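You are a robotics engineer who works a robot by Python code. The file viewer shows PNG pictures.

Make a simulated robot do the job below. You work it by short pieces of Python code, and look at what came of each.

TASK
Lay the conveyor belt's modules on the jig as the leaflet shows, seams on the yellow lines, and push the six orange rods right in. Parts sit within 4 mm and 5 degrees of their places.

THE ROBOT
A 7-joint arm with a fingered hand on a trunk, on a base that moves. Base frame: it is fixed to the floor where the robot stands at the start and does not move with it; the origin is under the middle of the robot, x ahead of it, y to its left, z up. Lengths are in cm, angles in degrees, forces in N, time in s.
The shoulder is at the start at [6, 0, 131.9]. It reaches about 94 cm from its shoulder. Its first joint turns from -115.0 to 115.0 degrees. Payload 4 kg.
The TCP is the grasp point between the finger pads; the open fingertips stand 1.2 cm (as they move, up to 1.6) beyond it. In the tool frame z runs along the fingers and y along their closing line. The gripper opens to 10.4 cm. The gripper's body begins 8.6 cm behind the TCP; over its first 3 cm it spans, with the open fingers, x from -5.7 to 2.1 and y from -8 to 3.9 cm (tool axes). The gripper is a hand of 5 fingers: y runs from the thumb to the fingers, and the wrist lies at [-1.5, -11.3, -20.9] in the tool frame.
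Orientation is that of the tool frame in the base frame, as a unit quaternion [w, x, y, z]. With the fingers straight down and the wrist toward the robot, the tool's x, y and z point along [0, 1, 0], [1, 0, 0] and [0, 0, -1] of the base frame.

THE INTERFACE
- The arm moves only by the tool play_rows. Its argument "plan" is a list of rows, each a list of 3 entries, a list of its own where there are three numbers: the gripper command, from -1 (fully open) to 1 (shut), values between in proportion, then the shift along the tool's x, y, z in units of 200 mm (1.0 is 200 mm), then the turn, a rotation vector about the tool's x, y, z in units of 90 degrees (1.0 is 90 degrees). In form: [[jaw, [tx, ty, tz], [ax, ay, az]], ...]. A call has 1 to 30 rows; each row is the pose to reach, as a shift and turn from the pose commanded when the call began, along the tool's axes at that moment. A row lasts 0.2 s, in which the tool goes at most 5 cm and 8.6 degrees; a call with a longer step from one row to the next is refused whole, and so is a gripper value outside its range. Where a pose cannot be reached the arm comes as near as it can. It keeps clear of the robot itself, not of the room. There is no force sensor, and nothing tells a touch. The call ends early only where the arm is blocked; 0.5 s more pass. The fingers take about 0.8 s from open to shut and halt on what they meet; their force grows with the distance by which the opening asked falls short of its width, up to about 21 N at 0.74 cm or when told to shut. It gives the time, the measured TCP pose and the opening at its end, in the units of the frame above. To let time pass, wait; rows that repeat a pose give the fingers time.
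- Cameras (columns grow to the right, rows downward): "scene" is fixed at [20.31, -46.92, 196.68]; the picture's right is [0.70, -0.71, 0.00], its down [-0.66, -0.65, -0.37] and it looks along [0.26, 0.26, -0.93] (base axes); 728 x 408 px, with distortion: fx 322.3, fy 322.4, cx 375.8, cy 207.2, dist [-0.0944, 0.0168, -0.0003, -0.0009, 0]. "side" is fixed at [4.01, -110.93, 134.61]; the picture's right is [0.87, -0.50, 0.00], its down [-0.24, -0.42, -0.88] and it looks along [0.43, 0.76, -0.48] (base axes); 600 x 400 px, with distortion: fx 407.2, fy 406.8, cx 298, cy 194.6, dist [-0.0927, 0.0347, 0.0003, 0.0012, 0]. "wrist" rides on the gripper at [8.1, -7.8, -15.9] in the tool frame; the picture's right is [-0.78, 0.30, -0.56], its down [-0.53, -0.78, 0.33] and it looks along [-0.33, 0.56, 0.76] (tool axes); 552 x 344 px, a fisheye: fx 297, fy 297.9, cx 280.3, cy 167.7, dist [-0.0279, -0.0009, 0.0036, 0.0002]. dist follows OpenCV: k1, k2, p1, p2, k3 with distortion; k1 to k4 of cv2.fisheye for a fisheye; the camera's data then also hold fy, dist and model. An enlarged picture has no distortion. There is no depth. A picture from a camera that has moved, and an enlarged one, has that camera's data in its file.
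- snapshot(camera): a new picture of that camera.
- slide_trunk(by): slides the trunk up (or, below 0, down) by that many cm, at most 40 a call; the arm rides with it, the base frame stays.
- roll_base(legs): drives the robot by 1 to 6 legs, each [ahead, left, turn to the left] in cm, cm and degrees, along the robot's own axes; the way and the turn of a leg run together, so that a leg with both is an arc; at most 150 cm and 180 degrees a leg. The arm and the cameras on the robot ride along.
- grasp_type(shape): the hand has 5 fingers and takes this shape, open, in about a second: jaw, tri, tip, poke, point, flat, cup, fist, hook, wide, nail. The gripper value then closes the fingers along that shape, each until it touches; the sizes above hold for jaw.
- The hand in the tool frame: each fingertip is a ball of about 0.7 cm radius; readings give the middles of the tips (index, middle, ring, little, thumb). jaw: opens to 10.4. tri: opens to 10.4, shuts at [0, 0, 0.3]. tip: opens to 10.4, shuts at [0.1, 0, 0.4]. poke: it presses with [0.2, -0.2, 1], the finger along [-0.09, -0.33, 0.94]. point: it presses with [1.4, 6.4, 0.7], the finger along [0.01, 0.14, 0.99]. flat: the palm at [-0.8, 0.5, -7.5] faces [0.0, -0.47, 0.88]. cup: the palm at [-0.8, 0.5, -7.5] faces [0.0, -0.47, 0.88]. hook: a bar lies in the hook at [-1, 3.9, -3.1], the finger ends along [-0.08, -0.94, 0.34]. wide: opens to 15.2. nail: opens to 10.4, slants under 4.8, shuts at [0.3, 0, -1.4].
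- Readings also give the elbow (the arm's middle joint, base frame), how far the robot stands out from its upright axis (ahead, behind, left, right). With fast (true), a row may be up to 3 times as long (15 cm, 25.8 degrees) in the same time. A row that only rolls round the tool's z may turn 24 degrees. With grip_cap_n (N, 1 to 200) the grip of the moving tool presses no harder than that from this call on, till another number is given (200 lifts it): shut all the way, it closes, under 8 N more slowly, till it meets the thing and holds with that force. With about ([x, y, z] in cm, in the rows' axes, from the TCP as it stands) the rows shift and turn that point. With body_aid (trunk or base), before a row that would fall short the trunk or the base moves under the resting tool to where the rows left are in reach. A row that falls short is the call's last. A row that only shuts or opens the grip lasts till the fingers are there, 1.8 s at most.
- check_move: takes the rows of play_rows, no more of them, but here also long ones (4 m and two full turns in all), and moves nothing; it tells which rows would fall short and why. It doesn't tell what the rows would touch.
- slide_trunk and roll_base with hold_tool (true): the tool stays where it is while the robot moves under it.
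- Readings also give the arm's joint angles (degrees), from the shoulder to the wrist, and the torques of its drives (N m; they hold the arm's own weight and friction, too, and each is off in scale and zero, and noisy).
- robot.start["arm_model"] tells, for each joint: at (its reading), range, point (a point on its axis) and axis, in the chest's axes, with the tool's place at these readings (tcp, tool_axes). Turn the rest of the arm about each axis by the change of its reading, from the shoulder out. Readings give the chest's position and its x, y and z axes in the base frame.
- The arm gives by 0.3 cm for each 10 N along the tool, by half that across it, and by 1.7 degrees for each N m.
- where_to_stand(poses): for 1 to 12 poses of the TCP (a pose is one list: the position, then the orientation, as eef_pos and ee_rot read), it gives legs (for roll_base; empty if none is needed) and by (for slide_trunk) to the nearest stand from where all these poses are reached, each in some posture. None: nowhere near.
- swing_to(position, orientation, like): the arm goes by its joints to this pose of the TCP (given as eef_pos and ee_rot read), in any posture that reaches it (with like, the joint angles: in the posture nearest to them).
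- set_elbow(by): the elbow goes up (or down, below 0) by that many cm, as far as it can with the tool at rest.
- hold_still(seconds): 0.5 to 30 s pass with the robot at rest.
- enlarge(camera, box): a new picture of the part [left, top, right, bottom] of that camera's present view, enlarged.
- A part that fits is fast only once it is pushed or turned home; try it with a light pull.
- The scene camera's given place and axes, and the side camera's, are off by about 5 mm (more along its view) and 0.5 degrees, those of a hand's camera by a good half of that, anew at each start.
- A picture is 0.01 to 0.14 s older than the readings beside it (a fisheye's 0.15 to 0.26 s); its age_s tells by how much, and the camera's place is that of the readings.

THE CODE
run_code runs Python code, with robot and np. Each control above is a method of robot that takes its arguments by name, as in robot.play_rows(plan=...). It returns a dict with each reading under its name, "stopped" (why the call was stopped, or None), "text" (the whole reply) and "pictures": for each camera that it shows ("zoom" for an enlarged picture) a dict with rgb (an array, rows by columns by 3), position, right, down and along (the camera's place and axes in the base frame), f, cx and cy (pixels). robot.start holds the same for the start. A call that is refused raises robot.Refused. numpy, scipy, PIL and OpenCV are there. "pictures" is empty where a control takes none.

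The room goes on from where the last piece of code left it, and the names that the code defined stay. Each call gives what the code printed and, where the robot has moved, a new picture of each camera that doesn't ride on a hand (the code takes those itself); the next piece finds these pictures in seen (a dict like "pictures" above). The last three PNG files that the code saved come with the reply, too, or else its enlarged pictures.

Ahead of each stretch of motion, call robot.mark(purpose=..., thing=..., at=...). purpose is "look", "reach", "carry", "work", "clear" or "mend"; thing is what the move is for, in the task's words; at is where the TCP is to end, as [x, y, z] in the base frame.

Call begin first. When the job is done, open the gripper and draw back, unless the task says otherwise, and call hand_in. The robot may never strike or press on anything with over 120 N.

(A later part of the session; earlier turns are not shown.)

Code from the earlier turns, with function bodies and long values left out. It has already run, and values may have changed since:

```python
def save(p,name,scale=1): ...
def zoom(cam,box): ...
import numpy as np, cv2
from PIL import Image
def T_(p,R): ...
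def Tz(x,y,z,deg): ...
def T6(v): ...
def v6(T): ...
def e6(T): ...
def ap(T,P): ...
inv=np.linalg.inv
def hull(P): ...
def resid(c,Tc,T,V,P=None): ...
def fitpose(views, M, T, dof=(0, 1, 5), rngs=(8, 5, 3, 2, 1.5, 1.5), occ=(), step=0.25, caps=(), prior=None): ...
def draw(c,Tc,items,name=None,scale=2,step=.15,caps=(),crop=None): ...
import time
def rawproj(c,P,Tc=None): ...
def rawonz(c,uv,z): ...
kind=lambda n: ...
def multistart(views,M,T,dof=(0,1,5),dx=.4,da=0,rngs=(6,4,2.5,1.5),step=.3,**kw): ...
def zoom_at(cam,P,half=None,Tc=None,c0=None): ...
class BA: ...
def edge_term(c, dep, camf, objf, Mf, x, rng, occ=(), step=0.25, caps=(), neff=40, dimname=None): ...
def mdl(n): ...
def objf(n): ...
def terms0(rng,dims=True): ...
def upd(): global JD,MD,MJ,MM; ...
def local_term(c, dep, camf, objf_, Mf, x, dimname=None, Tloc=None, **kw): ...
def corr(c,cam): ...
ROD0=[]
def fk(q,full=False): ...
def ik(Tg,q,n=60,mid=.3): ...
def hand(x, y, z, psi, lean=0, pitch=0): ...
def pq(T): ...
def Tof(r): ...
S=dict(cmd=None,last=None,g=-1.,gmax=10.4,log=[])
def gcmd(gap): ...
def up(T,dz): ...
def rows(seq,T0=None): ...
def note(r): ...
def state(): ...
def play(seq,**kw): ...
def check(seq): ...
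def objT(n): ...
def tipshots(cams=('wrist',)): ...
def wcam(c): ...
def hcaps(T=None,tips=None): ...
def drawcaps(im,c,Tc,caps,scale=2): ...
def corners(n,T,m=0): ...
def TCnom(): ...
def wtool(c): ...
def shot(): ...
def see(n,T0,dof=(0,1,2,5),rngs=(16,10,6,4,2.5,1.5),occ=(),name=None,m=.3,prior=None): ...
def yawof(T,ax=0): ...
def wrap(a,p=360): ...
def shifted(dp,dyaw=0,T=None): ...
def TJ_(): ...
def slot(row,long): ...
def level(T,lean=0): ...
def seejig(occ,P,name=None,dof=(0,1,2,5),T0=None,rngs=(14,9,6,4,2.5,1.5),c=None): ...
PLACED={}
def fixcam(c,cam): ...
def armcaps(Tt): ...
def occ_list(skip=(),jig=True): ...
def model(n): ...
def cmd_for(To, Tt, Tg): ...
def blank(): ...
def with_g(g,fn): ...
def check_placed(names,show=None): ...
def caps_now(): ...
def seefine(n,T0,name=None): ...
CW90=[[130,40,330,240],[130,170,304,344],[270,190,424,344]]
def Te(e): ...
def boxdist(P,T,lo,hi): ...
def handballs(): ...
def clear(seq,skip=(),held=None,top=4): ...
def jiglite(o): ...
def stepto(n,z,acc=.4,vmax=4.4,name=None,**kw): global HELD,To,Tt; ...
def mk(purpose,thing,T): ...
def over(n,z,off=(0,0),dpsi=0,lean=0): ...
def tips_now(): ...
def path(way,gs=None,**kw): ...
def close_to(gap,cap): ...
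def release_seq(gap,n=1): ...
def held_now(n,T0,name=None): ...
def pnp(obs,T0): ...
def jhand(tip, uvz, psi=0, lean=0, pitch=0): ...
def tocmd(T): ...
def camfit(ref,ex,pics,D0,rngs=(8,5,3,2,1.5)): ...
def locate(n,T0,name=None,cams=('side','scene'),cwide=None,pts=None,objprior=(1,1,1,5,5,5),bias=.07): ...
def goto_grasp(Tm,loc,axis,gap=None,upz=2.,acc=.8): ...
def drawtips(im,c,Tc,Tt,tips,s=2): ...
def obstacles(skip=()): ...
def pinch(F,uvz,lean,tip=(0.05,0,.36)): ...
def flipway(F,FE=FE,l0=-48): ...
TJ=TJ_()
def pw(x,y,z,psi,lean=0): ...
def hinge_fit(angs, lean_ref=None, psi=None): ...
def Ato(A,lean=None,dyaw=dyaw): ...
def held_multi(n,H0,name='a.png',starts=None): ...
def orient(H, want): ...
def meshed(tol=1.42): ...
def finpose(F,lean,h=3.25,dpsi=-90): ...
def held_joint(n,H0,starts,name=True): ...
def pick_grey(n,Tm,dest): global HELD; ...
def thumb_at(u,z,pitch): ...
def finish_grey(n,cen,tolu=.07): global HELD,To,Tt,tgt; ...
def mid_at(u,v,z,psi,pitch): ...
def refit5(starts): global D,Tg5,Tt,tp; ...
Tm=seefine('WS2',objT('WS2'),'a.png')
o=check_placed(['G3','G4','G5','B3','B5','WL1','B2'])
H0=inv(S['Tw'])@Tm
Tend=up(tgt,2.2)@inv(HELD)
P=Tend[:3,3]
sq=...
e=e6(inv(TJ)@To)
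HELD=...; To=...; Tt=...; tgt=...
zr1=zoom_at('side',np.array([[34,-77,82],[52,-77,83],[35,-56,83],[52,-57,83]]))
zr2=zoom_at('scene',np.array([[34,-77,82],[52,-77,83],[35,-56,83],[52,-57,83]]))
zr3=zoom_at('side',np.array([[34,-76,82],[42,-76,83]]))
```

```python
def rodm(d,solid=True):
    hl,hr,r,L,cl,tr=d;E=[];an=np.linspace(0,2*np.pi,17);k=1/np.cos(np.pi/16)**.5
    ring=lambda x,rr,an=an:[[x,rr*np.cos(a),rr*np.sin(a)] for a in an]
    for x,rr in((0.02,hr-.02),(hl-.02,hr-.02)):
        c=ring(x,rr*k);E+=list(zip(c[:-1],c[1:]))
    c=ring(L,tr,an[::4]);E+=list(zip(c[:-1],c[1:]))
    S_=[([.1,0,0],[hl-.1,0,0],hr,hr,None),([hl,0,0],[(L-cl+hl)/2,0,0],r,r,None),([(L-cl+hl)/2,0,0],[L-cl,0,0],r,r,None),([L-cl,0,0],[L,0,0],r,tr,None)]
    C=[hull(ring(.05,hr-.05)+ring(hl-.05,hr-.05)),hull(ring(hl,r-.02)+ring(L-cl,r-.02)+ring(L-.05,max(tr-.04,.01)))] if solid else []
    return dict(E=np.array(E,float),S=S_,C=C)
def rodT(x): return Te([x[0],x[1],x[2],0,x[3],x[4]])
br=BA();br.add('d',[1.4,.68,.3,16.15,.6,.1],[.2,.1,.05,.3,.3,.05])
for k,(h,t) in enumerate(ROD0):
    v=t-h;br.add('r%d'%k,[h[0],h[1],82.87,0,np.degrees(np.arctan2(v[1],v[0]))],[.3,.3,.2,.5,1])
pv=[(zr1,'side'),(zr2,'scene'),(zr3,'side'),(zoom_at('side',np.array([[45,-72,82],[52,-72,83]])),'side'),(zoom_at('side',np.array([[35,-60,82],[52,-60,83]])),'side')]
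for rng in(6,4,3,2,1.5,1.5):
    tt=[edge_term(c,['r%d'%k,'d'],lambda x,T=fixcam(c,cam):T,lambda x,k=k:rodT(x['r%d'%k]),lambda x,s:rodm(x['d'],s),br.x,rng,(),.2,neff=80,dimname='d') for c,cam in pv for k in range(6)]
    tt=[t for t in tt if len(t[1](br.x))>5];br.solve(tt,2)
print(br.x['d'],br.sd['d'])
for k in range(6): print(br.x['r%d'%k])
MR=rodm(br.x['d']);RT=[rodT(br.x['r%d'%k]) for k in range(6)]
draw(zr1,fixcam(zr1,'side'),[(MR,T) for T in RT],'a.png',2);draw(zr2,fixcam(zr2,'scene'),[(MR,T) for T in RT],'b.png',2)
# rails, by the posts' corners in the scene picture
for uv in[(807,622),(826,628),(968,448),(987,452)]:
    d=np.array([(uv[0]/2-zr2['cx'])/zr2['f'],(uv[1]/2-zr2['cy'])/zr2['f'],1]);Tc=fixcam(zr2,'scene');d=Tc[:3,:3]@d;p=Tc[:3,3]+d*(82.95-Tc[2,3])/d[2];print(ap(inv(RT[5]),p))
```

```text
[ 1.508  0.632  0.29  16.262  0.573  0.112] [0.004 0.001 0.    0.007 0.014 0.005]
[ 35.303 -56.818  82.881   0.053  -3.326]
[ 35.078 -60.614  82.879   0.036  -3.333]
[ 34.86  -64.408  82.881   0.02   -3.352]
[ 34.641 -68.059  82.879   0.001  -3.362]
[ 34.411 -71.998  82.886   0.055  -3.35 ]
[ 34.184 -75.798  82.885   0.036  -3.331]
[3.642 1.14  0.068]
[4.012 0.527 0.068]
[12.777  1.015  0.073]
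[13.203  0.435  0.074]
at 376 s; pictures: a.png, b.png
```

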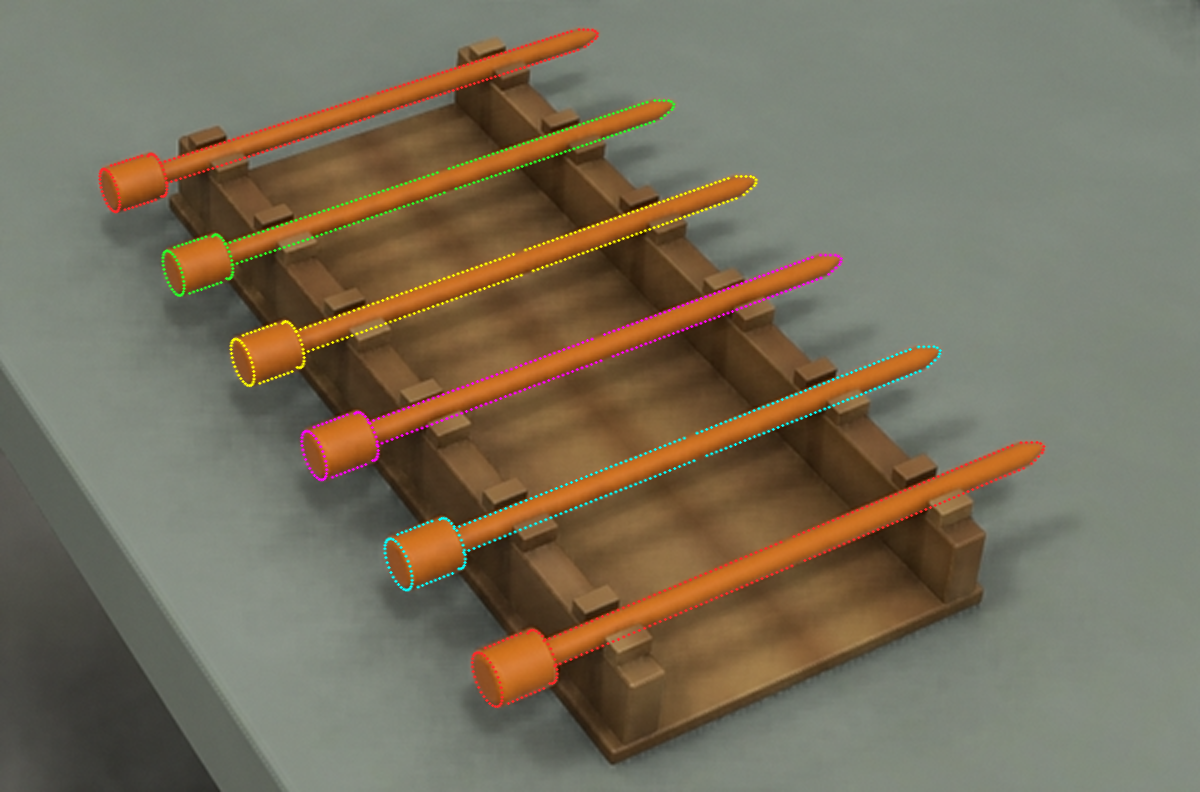

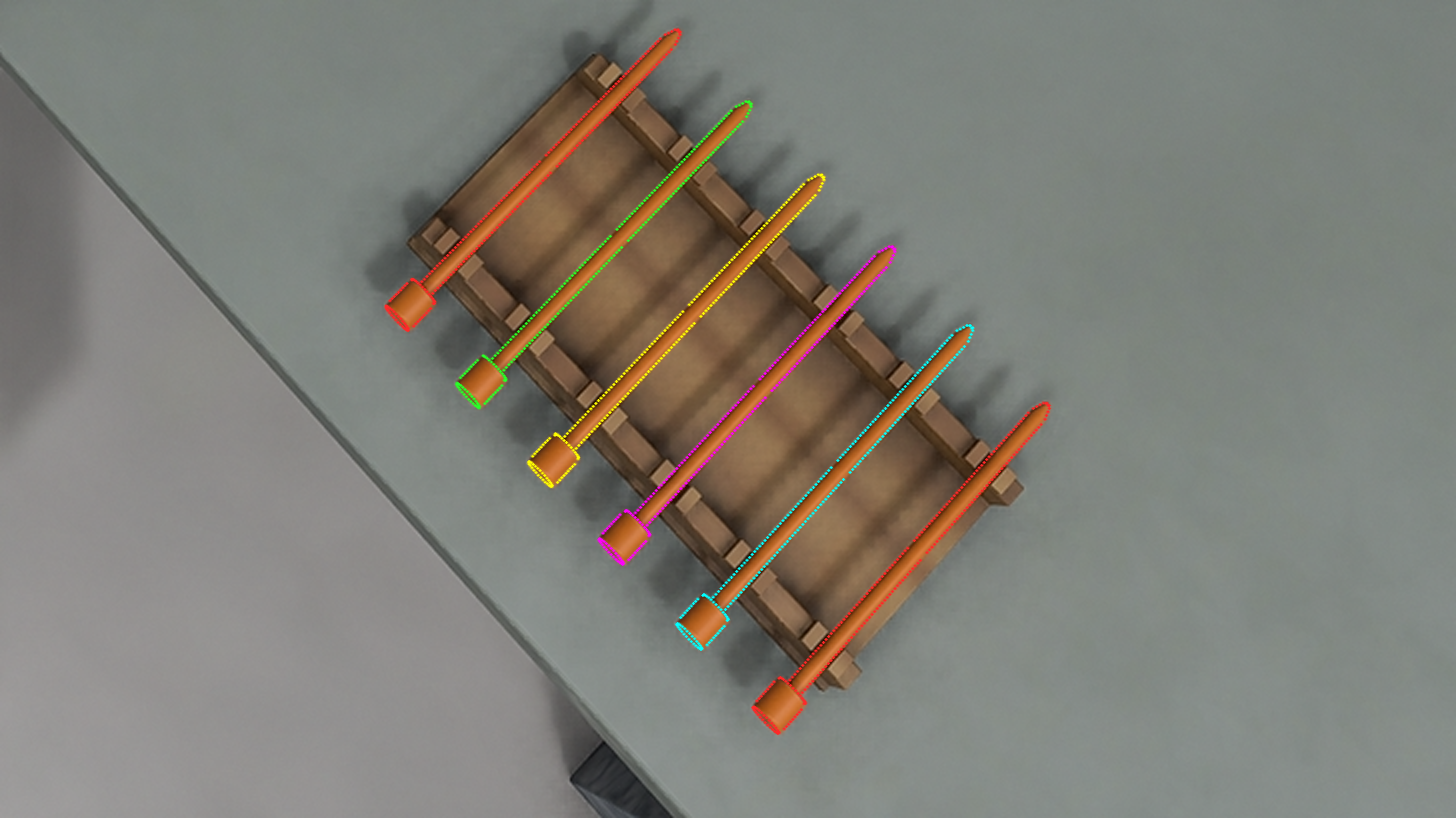

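```python
GX=6.5;GZ=.32
def rodgrasp(T,x=GX): return Tz(*T[:3,3],yawof(T))@hand(x,0,GZ,-90)
def camfit2(items,pics,D0,ex=(),rngs=(10,6,4,2.5,1.5)):
    cp=caps_now();Tc=wcam(pics[0]);Cw=T_(S['Tw'][:3,3],np.eye(3));Dw=lambda x:Cw@T6(x['d'])@inv(Cw)
    b=BA();b.add('d',v6(inv(Cw)@D0@Cw),[.3,.3,.3,.15,.15,.15],mu=np.zeros(6));camf=lambda x:Dw(x)@Tc
    for rw in rngs:
        cpw=[(ap(Dw(b.x),p),ap(Dw(b.x),q),r) for p,q,r in cp]
        tt=[edge_term(cw,['d'],camf,lambda x,T=T:T,lambda x,s,m=m:m,b.x,rw,list(ex),.2,cpw,neff=40) for cw in pics for m,T in items]
        tt=[t for t in tt if len(t[1](b.x))>3];b.solve(tt,3)
    r=np.concatenate([t[1](b.x) for t in tt]);return Dw(b.x),b.x['d'],round(float((np.abs(r)<.8).mean()),2)
RCW=[[110,70,290,250],[230,140,410,320]]
def rackfit(left,name='a.png'):
    time.sleep(.3);shot();pics=[zoom('wrist',b) for b in RCW];its=[(MR,RT[k]) for k in left];best=None
    for d in([.2,-.1,.15],[0,0,0],[.2,.15,.15],[.2,-.3,.3],[.4,-.1,.1],[0,-.1,.3]):
        o=camfit2(its,pics,T_(d,np.eye(3)))
        if best is None or o[2]>best[2]:best=o
        if o[2]>.72:break
    D,dv,inl=best;print('rackfit',dv,inl);cp=[(ap(D,p),ap(D,q),r) for p,q,r in caps_now()]
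    if name: Image.fromarray(np.hstack([draw(c,D@wcam(c),its,scale=1.3,caps=cp) for c in pics])).save(name)
    return D@S['Tw'],inl
Tg=rodgrasp(RT[5]);Th=up(Tg,2.6);print(e6(Tg),yawof(Tg,1))
mk('reach','orange rod',Tg)
sq=path([up(S['cmd'],3.8),hand(48,-56,91,-93.4),up(Th,1.6),Th],blend=2.5)
clear(sq,top=5);r=check(sq+[(0,Tg)]);assert 'every row is in reach' in r['text']
play(sq);Tt,inl=rackfit(range(6));print(e6(inv(RT[5])@Tt),S['last']['fingertips'])
o=check_placed(list(PLACED))
```

```text
[ 40.673 -76.176  83.205 180.      0.     -3.331] -93.33056489171737
clearance [('WS2', (0.9, 0)), ('WS2fin', (0.9, 0)), ('B5', (0.9, 0)), ('B2', (1.0, 0)), ('rack', (1.3, 12))] of 13
14 rows: every row is in reach
fingertips at the last pose, as now bent (base frame): [[41.6, -78.3, 82.8], [39.9, -78.1, 82.9], [38.3, -75.4, 88.9], [37.2, -75.2, 89.5], [40.9, -74.2, 83.0]]
t 380.1 stop None pos [40.69, -76.23, 85.92] err [ 0.017 -0.054  0.115] [0.007 0.229 0.008] gap 2.31 q [54.7, 78.4, -6.0, 77.9, 70.5, -17.7, -35.0] chest [9.0, -23.36, 131.72]
rackfit [ 0.017 -0.295  0.07  -0.17  -0.083  0.004] 0.93
[  6.789  -0.169   3.079 179.766   0.172  -0.067] [[0.86, 2.03, 0.48], [-0.81, 1.9, 0.41], [-2.5, -0.68, -5.68], [-3.59, -0.86, -6.18], [-0.03, -2.02, 0.35]]
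B1 [-2.647 15.022  0.015  0.094 -0.012 -0.033] {'n': 559, 'inl': 0.9, 'rms': 0.31, 'sc': 421.28130155164695}
WL2 [ 2.506 10.027 -0.19  -0.006 -0.164  0.368] {'n': 398, 'inl': 0.94, 'rms': 0.23, 'sc': 346.52891913392807}
B4 [-2.599  5.029 -0.009  0.039  0.197  0.168] {'n': 455, 'inl': 0.82, 'rms': 0.35, 'sc': 310.43495714452354}
B3 [ 2.499  0.035 -0.166  0.049  0.201  0.417] {'n': 302, 'inl': 0.84, 'rms': 0.28, 'sc': 225.81735220695728}
B5 [-2.636 -5.087  0.068 -1.655 -0.032 -0.164] {'n': 367, 'inl': 0.76, 'rms': 0.36, 'sc': 226.81565184031598}
B2 [ -2.54  -15.032  -0.127   0.007   0.211   0.139] {'n': 215, 'inl': 0.87, 'rms': 0.31, 'sc': 158.97070595306263}
WL1 [  2.458 -10.014   0.01    0.174   0.069   0.477] {'n': 478, 'inl': 0.82, 'rms': 0.22, 'sc': 358.9907838222297}
G2 [ 4.883 14.996  0.009 -0.028  0.173  0.899] {'n': 193, 'inl': 0.85, 'rms': 0.24, 'sc': 147.13760730687784}
G1 [ 4.866  4.978 -0.046  0.733  0.265  0.42 ] {'n': 147, 'inl': 0.84, 'rms': 0.25, 'sc': 112.76790582281532}
WS1 [-5.079 10.023  0.028  0.122 -0.415  0.148] {'n': 480, 'inl': 0.8, 'rms': 0.32, 'sc': 332.7118934723193}
G3 [-5.002  0.012  0.058 -0.368 -0.824 -0.041] {'n': 331, 'inl': 0.73, 'rms': 0.31, 'sc': 210.21472198146506}
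G4 [ 4.883 -4.972  0.124  1.123  0.309  0.917] {'n': 180, 'inl': 0.79, 'rms': 0.31, 'sc': 122.76525119970131}
G5 [  4.847 -15.008   0.141   0.598   0.286   0.586] {'n': 250, 'inl': 0.84, 'rms': 0.28, 'sc': 176.80902287681653}
WS2 [-5.002 -9.982 -0.063  0.297 -0.232 -0.124] {'n': 301, 'inl': 0.81, 'rms': 0.25, 'sc': 222.62193219872637}
at 380 s; pictures: scene, side, a.png
```

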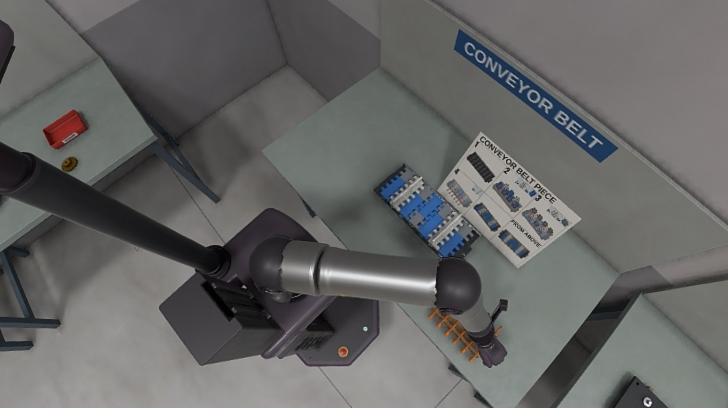

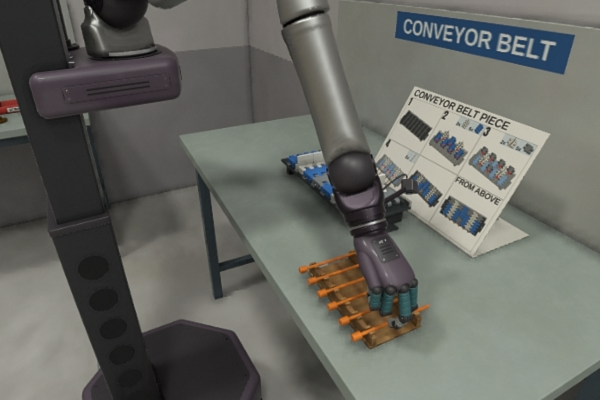

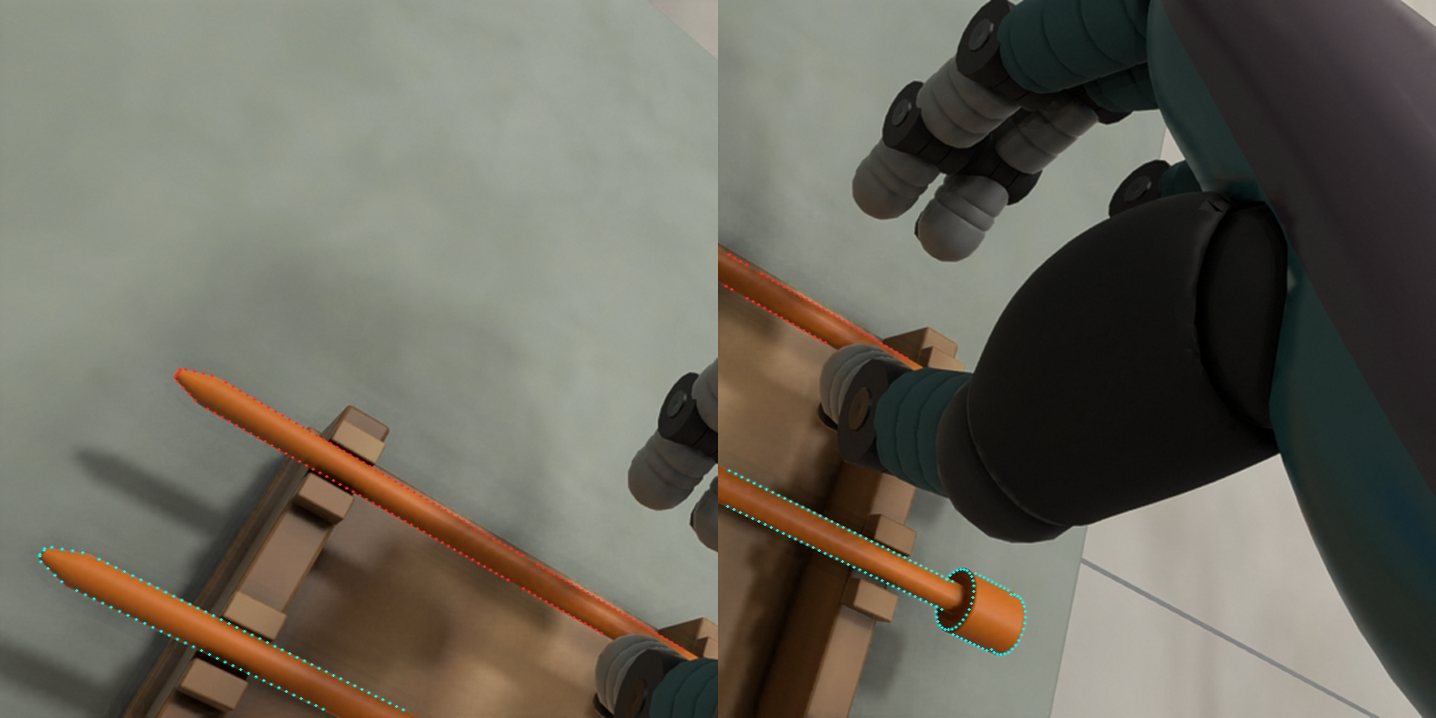

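```python
def to_level(Ttrue):
    # command that brings the true tool position there, keeping the commanded attitude
    return shifted(Ttrue[:3,3]-Tt[:3,3])
T1=to_level(Tg);play(path([up(T1,1.3),T1],acc=.5,blend=1,vend=.3))
Tt,inl=rackfit(range(6));tp=np.array(S['last']['fingertips']);print(e6(inv(RT[5])@Tt),'\ntips',ap(inv(RT[5])@Tt,tp[[0,1,4]]))
z=zoom_at('side',ap(RT[5],[[6.5,0,1]]));save(z,'b.png',2)
zb=zoom_at('scene',ap(TJ,[[-8,-20,0],[8,-20,0],[-8,20,0],[8,20,0]]));save(zb,'c.png',2)
```

```text
t 381.6 stop None pos [40.52, -76.11, 83.07] err [ 0.127 -0.12   0.02 ] [0.007 0.229 0.008] gap 2.31 q [56.0, 82.2, -4.4, 75.0, 67.6, -19.1, -33.2] chest [8.81, -23.43, 131.49]
rackfit [ 0.226 -0.105  0.231 -0.056  0.023 -0.015] 0.89
[  6.589   0.083   0.41  179.847   0.256  -0.102] 
tips [[ 7.444 -1.949 -0.069]
 [ 5.774 -1.816  0.008]
 [ 6.562  2.103  0.054]]
at 382 s; pictures: scene, side, a.png, b.png, c.png
```

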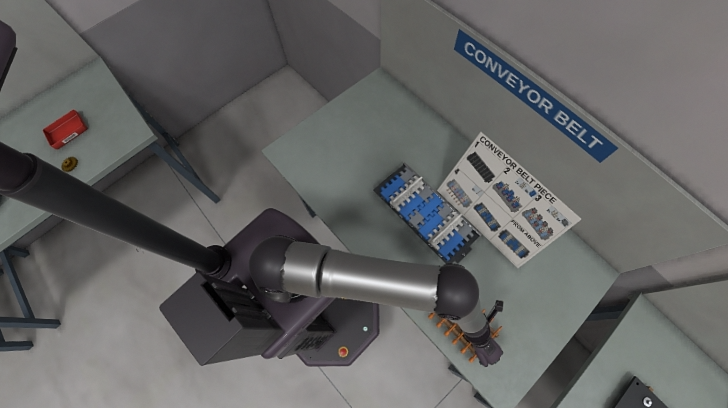

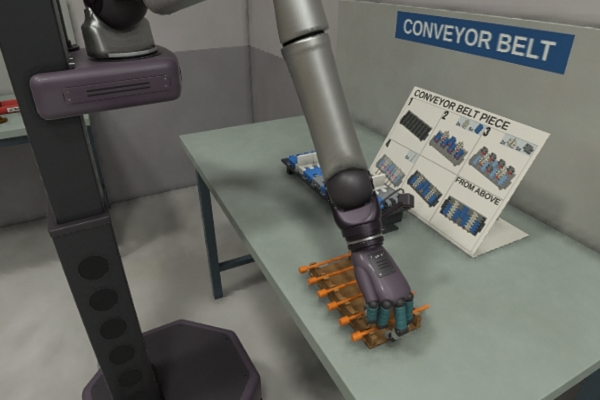

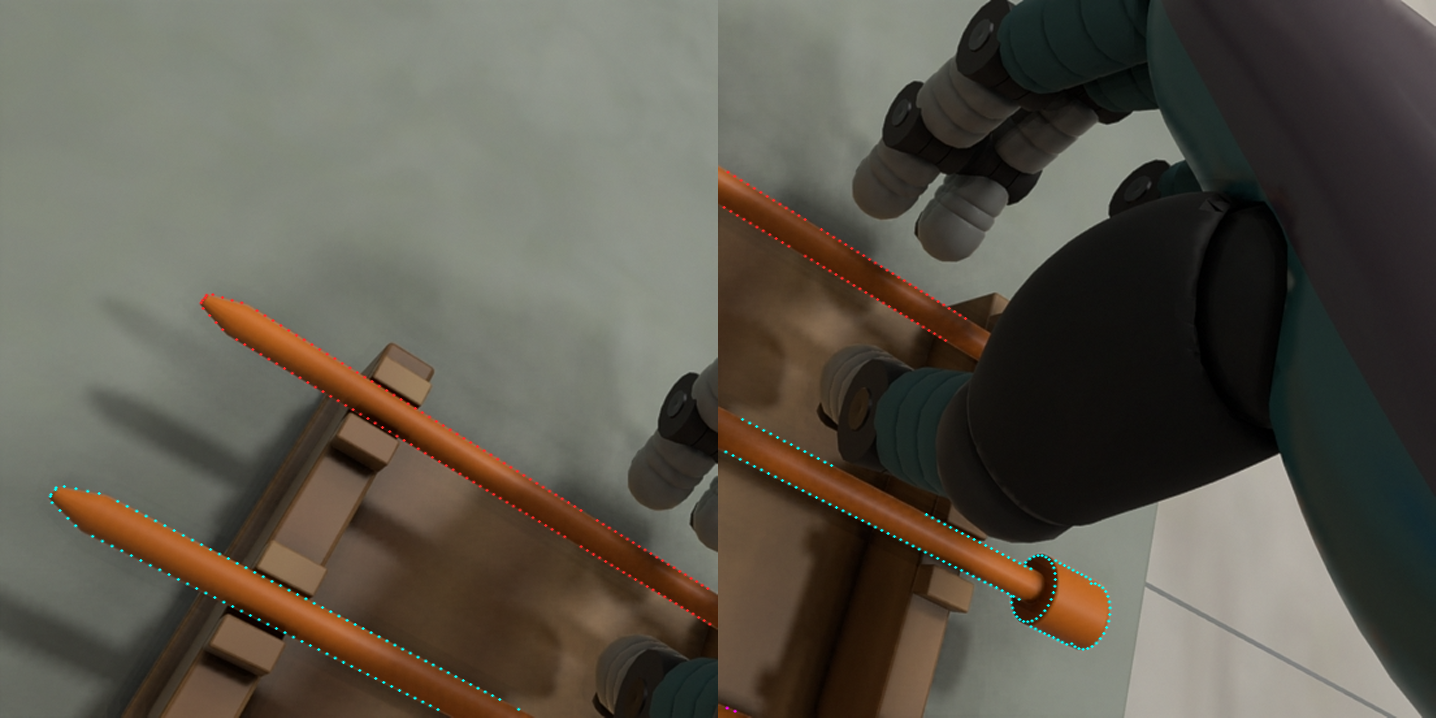

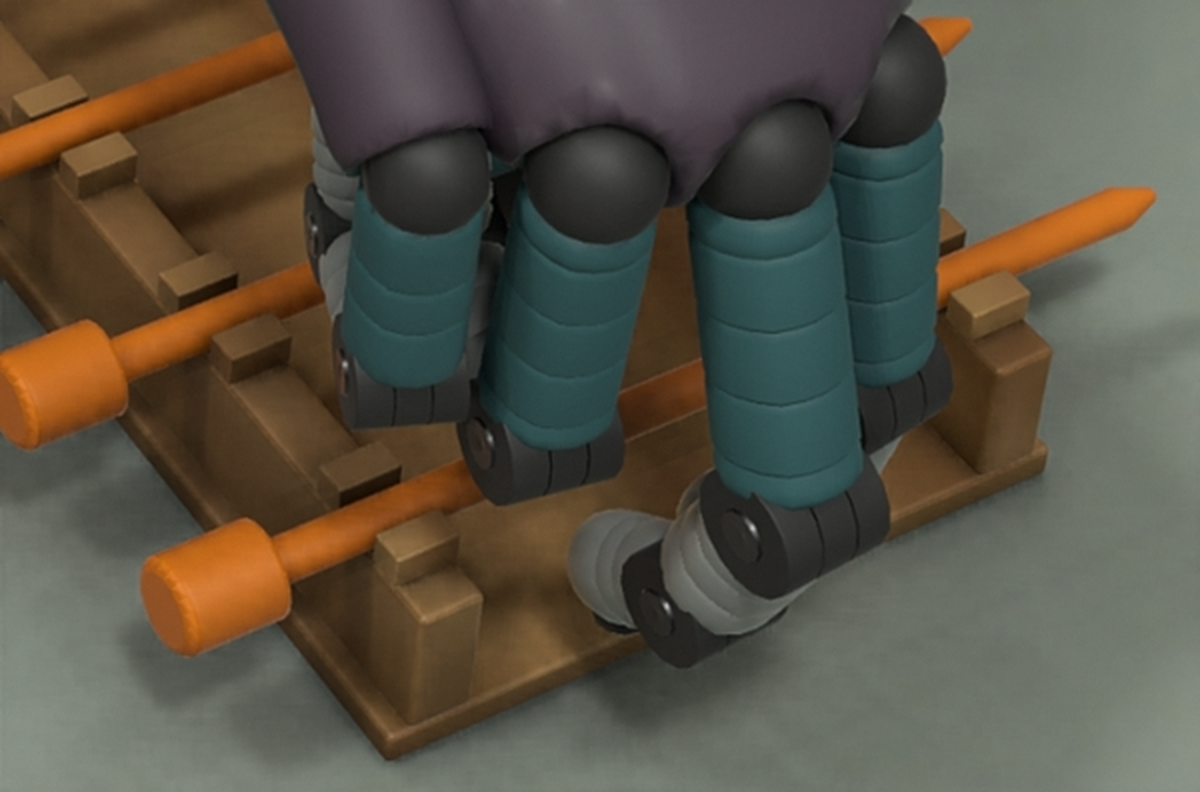

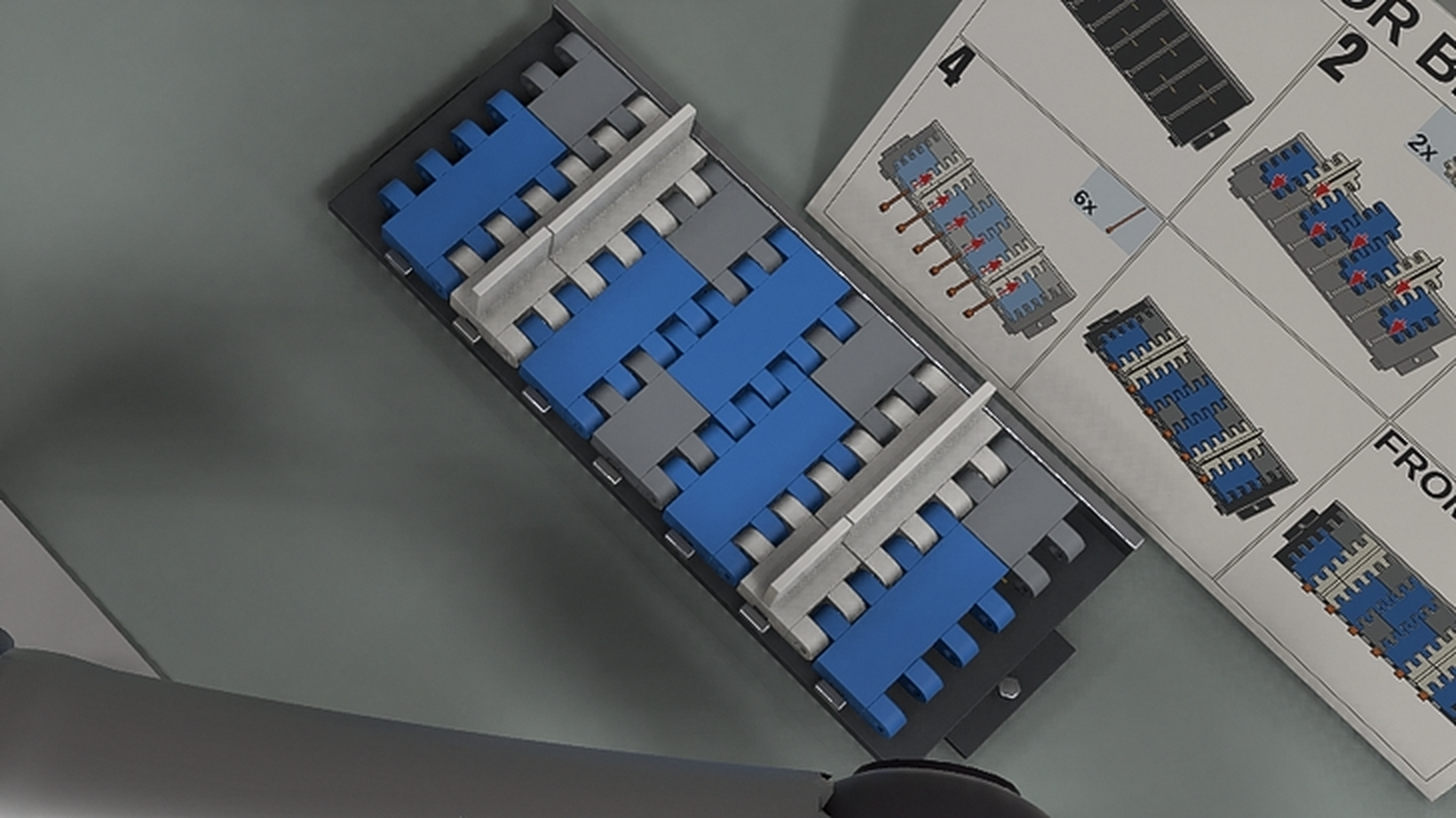

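```python
import inspect
import time
w=shot();save(w,'a.png',2)
print(S['last']['fingertips'],e6(S['Tw']),e6(S['cmd']),e6(Tt),e6(inv(RT[5])@Tt))
for k in range(6):print(k,e6(RT[k]))
print(RCW,CW90)
print(type(MR), MR.keys() if isinstance(MR,dict) else dir(MR))
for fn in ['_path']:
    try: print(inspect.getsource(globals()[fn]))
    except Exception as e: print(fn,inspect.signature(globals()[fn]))
s=robot.snapshot(camera='side')['pictures']['side'];save(s,'b.png',2)
s=robot.snapshot(camera='scene')['pictures']['scene'];save(s,'c.png',2)
```

```text
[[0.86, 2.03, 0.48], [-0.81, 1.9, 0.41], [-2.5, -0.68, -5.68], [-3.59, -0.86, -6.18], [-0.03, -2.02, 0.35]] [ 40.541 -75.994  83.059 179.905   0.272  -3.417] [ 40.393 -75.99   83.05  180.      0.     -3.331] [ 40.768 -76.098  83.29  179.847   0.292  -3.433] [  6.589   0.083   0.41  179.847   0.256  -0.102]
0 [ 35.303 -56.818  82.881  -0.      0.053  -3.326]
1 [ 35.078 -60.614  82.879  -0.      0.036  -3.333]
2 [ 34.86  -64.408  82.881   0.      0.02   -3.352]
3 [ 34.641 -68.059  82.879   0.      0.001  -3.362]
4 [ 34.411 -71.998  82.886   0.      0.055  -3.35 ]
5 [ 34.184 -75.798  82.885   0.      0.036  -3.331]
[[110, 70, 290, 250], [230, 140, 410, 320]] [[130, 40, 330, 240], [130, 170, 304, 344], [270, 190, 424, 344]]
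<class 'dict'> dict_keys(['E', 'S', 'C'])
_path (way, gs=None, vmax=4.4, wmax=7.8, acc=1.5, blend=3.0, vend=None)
at 382 s; pictures: a.png, b.png, c.png
```

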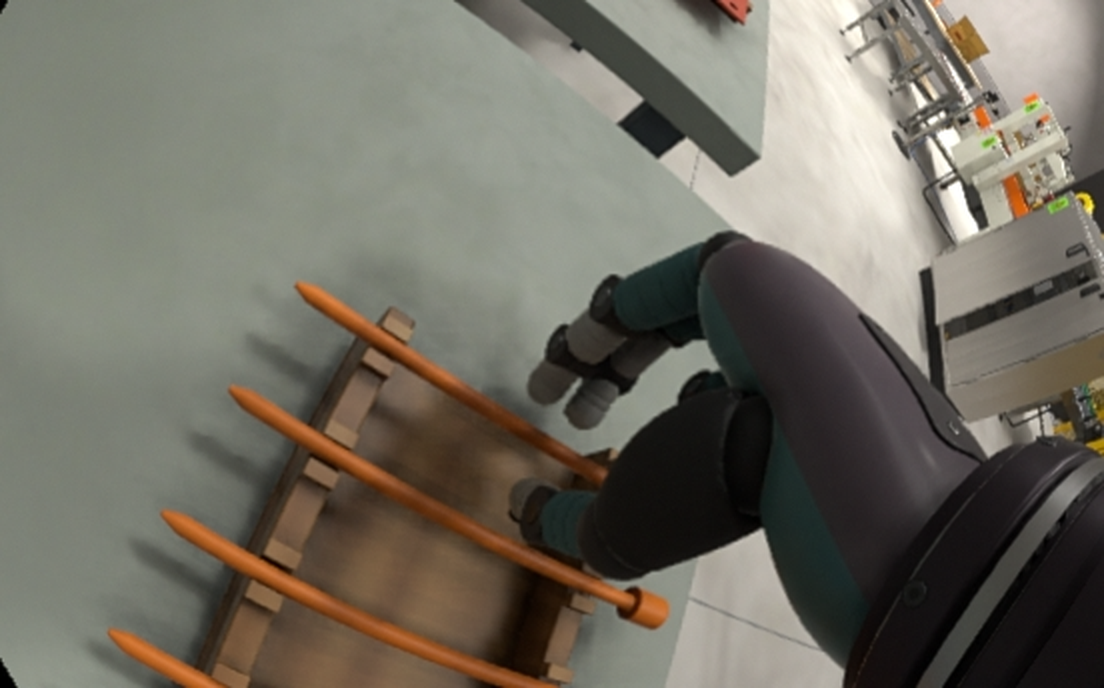

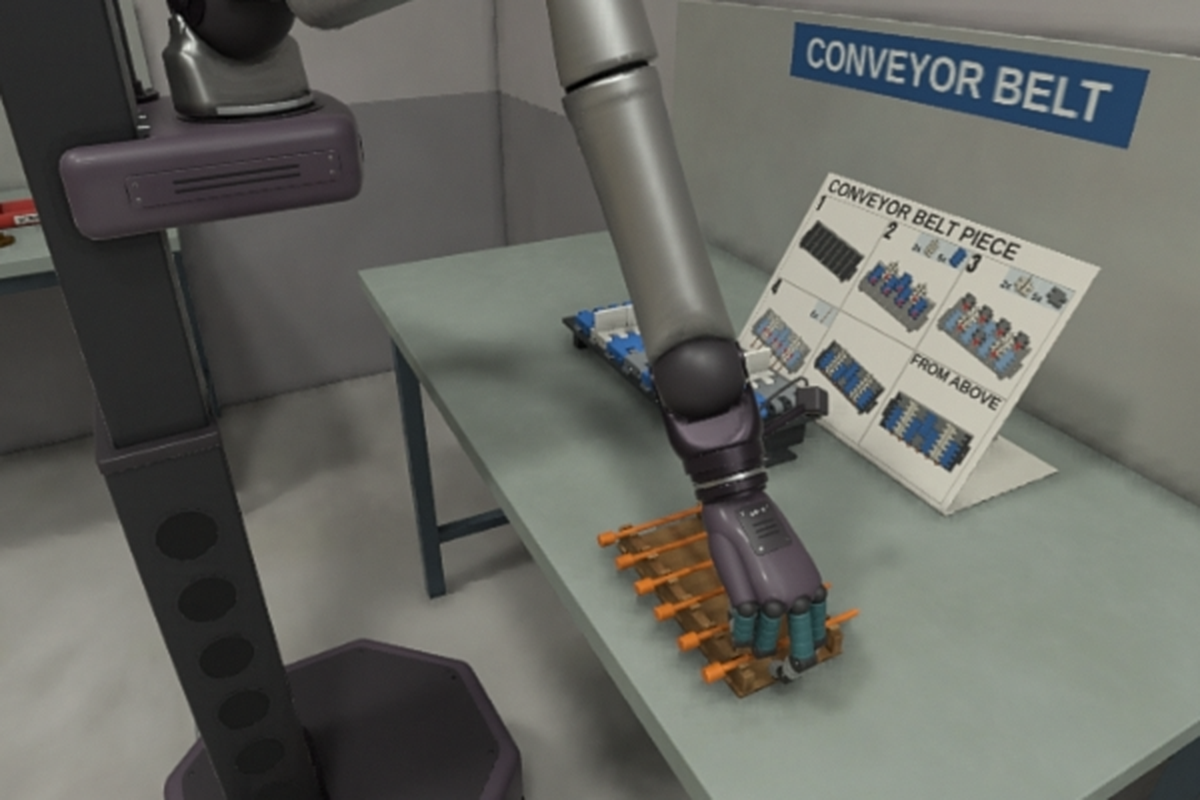

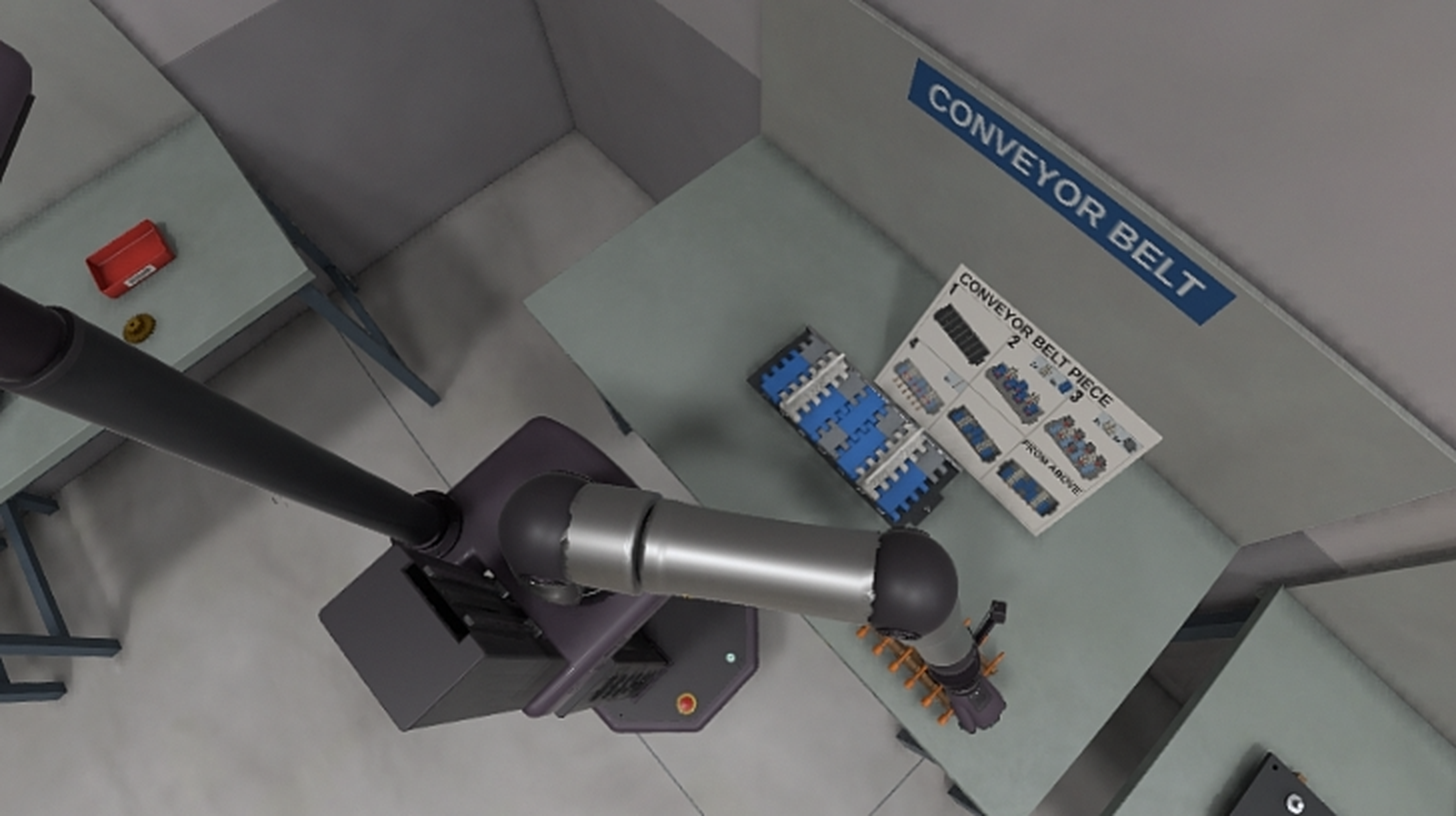

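```python
Tg=rodgrasp(RT[5]);mk('reach','orange rod',Tg)
T1=shifted([0,-.05,-.06])
r=play([(S['g'],T1),(gcmd(0),T1)],grip_cap_n=6)
print(r['text'][-900:])
time.sleep(.3);w=shot();z=zoom('wrist',[130,120,350,300]);save(z,'a.png',1.5)
z=zoom('side',[340,280,450,360]);save(z,'b.png',1.5)
z=zoom('side',[370,140,430,200]);save(z,'c.png',1.5)
```

```text
t 383.4 stop None pos [40.52, -76.13, 83.07] err [ 0.127 -0.09   0.08 ] [ 0.007  0.229 -0.106] gap 0.0 q [56.0, 82.3, -4.4, 75.0, 67.6, -19.1, -33.2] chest [8.81, -23.43, 131.49]
t: 383.4
eef_pos: [40.52, -76.13, 83.07]
ee_rot: [0.0, 1.0, -0.03, -0.002]
finger_gap: 0.0
shape: tri
fingertips: [[1.01, 0.66, 0.55], [-0.91, 0.64, 0.35], [-2.43, -0.69, -6.05], [-3.59, -0.81, -6.65], [0.04, -0.97, 0.28]]
joint angles: [56.0, 82.3, -4.4, 75.0, 67.6, -19.1, -33.2]
joint torques: [-0.24, -23.03, -1.33, -4.11, 0.08, -0.66, -0.25]
elbow: [34.15, -51.91, 136.35]
joints allow a turn about the tool's z of: [0.0, -130.0]
trunk travel left (down, up): [-89.7, 9.3]
robot x, y, heading: [8.85, -23.19, -0.0]
stands out: [36.5, 27.6, 27.6, 57.7]
chest position: [8.81, -23.43, 131.49]
chest axes: [[1.0, 0.0012, -0.0011], [-0.0012, 1.0, 0.0013], [0.0011, -0.0013, 1.0]]
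at 383 s; pictures: scene, side, a.png, b.png, c.png
```

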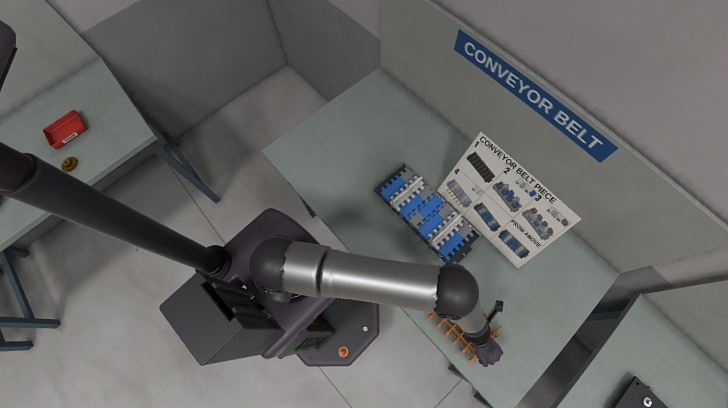

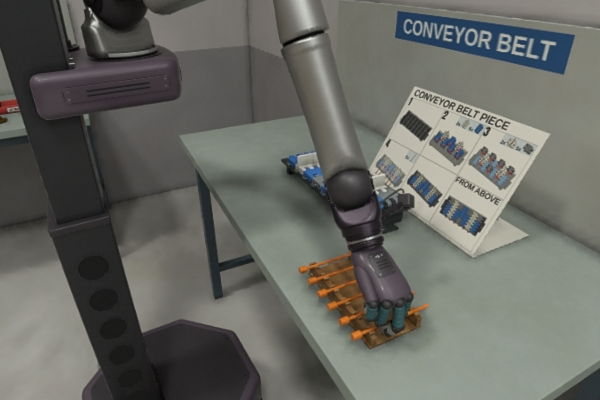

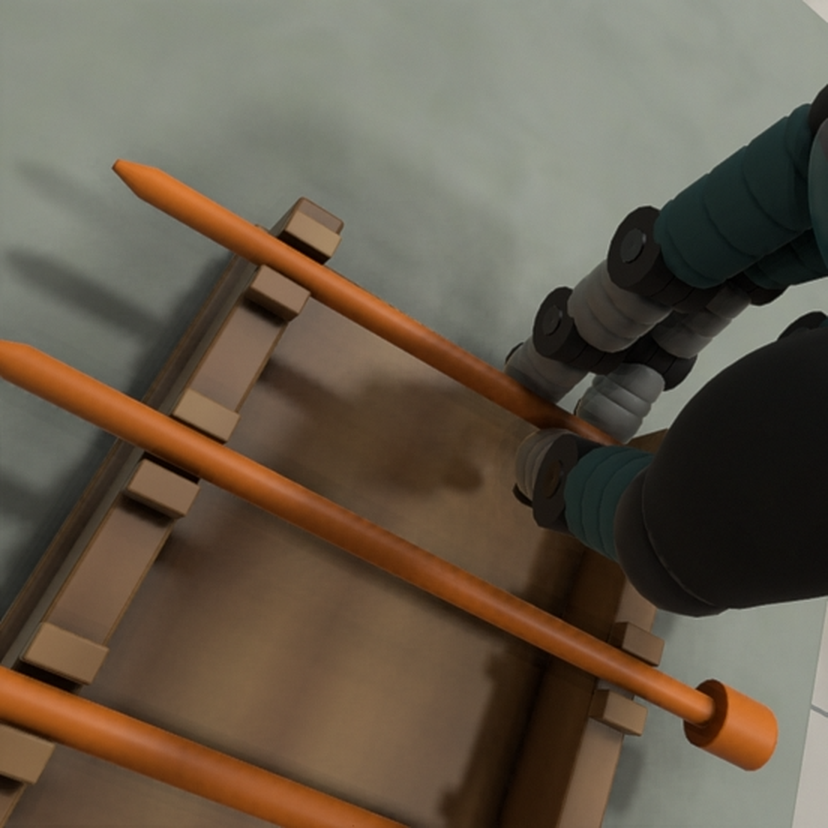

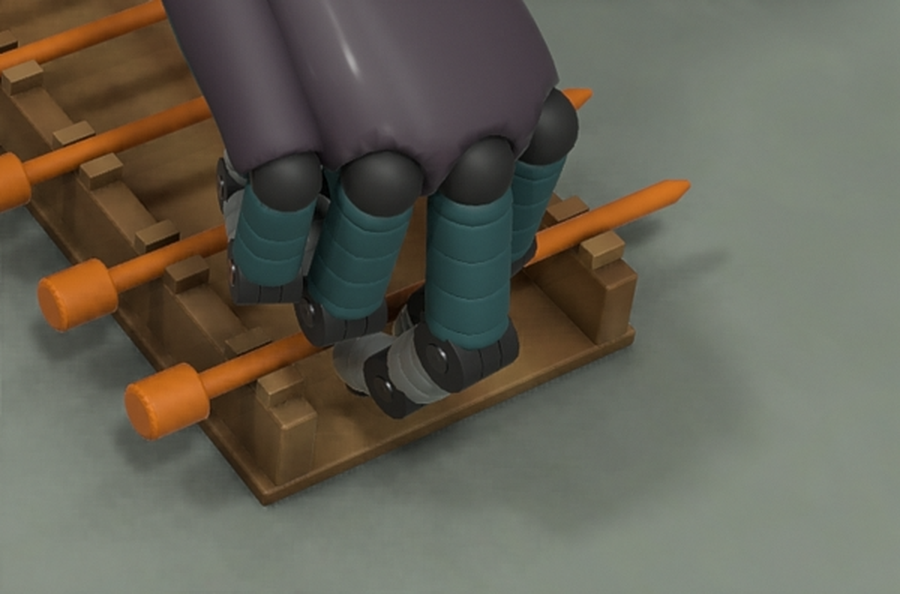

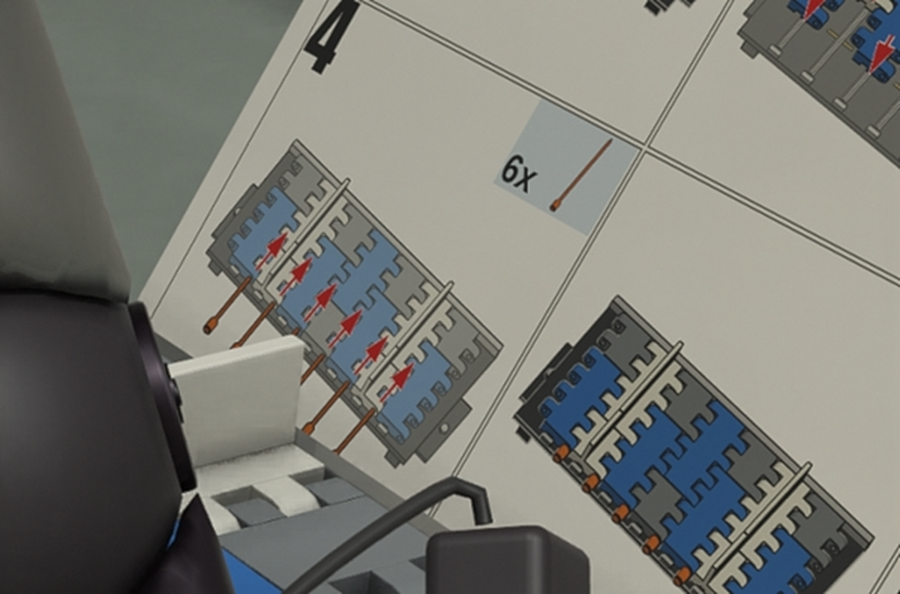

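```python
r=robot.snapshot(camera='wrist');print(r.get('fingertips'),r.get('finger_gap'))
z=zoom('wrist',[240,180,330,260]);save(z,'a.png',1)
z=zoom('side',[365,305,410,345]);save(z,'b.png',1)
z=zoom('scene',[455,335,505,375]);save(z,'c.png',1)
print(MR['E'].shape if hasattr(MR['E'],'shape') else MR['E'],MR['S'],MR['C'])
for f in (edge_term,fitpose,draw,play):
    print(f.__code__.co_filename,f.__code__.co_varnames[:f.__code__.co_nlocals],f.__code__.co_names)
```

```text
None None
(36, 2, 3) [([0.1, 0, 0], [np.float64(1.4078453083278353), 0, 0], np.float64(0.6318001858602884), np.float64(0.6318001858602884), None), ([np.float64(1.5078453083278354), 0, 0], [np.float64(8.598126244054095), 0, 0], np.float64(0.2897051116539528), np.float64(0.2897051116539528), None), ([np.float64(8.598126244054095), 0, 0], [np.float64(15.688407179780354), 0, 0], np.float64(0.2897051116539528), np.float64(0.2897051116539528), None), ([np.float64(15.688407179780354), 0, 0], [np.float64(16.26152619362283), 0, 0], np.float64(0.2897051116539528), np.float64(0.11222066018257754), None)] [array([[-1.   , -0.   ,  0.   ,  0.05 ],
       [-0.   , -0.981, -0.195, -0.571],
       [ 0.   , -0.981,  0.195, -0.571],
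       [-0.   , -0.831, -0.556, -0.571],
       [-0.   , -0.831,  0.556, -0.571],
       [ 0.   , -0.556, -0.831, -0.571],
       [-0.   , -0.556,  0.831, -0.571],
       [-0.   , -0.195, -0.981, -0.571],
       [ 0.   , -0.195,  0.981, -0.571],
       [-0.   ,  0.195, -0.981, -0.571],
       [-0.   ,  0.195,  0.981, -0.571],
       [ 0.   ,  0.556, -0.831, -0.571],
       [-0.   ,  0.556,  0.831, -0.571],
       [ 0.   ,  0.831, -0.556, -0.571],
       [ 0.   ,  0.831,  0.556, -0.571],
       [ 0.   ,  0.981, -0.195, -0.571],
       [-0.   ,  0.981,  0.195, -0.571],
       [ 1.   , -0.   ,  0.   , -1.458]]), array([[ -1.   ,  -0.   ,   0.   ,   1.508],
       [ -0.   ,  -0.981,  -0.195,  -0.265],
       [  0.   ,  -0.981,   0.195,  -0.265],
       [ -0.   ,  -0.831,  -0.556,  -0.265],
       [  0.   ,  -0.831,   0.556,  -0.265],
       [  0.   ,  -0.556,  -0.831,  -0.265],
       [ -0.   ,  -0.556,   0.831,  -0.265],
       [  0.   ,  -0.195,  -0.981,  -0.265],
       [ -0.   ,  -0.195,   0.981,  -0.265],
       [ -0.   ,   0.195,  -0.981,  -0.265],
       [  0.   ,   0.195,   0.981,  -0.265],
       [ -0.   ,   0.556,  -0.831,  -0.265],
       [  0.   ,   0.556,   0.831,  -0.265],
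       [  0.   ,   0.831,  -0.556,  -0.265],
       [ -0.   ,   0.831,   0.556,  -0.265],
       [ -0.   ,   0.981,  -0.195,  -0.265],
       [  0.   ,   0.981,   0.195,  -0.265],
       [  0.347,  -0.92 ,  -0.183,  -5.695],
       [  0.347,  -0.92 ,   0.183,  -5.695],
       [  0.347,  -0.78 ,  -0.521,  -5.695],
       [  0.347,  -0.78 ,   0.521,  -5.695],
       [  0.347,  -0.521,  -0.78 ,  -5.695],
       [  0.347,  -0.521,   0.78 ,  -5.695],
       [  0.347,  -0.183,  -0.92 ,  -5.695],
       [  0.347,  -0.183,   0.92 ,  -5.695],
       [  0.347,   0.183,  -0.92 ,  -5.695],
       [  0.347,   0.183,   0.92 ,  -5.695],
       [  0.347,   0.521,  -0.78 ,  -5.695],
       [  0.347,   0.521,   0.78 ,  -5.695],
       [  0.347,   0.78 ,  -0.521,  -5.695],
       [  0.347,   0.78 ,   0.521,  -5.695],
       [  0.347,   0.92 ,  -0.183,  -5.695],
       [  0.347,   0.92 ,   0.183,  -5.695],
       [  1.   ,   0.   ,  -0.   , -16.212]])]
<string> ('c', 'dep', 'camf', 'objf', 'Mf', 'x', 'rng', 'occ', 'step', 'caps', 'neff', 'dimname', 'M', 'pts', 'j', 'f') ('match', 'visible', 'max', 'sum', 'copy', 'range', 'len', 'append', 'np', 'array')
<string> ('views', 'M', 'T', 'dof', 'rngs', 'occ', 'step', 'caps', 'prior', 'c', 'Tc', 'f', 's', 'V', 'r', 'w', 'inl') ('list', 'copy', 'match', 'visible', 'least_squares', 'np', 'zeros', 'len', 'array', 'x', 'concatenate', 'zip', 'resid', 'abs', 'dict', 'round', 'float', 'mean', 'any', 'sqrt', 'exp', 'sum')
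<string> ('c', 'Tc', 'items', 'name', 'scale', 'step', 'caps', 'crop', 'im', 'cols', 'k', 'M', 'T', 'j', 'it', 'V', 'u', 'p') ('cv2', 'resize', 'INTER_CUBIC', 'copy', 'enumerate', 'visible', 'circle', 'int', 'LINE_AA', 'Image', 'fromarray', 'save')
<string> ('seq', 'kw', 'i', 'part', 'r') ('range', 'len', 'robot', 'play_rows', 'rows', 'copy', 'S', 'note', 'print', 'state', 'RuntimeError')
at 383 s; pictures: a.png, b.png, c.png
```

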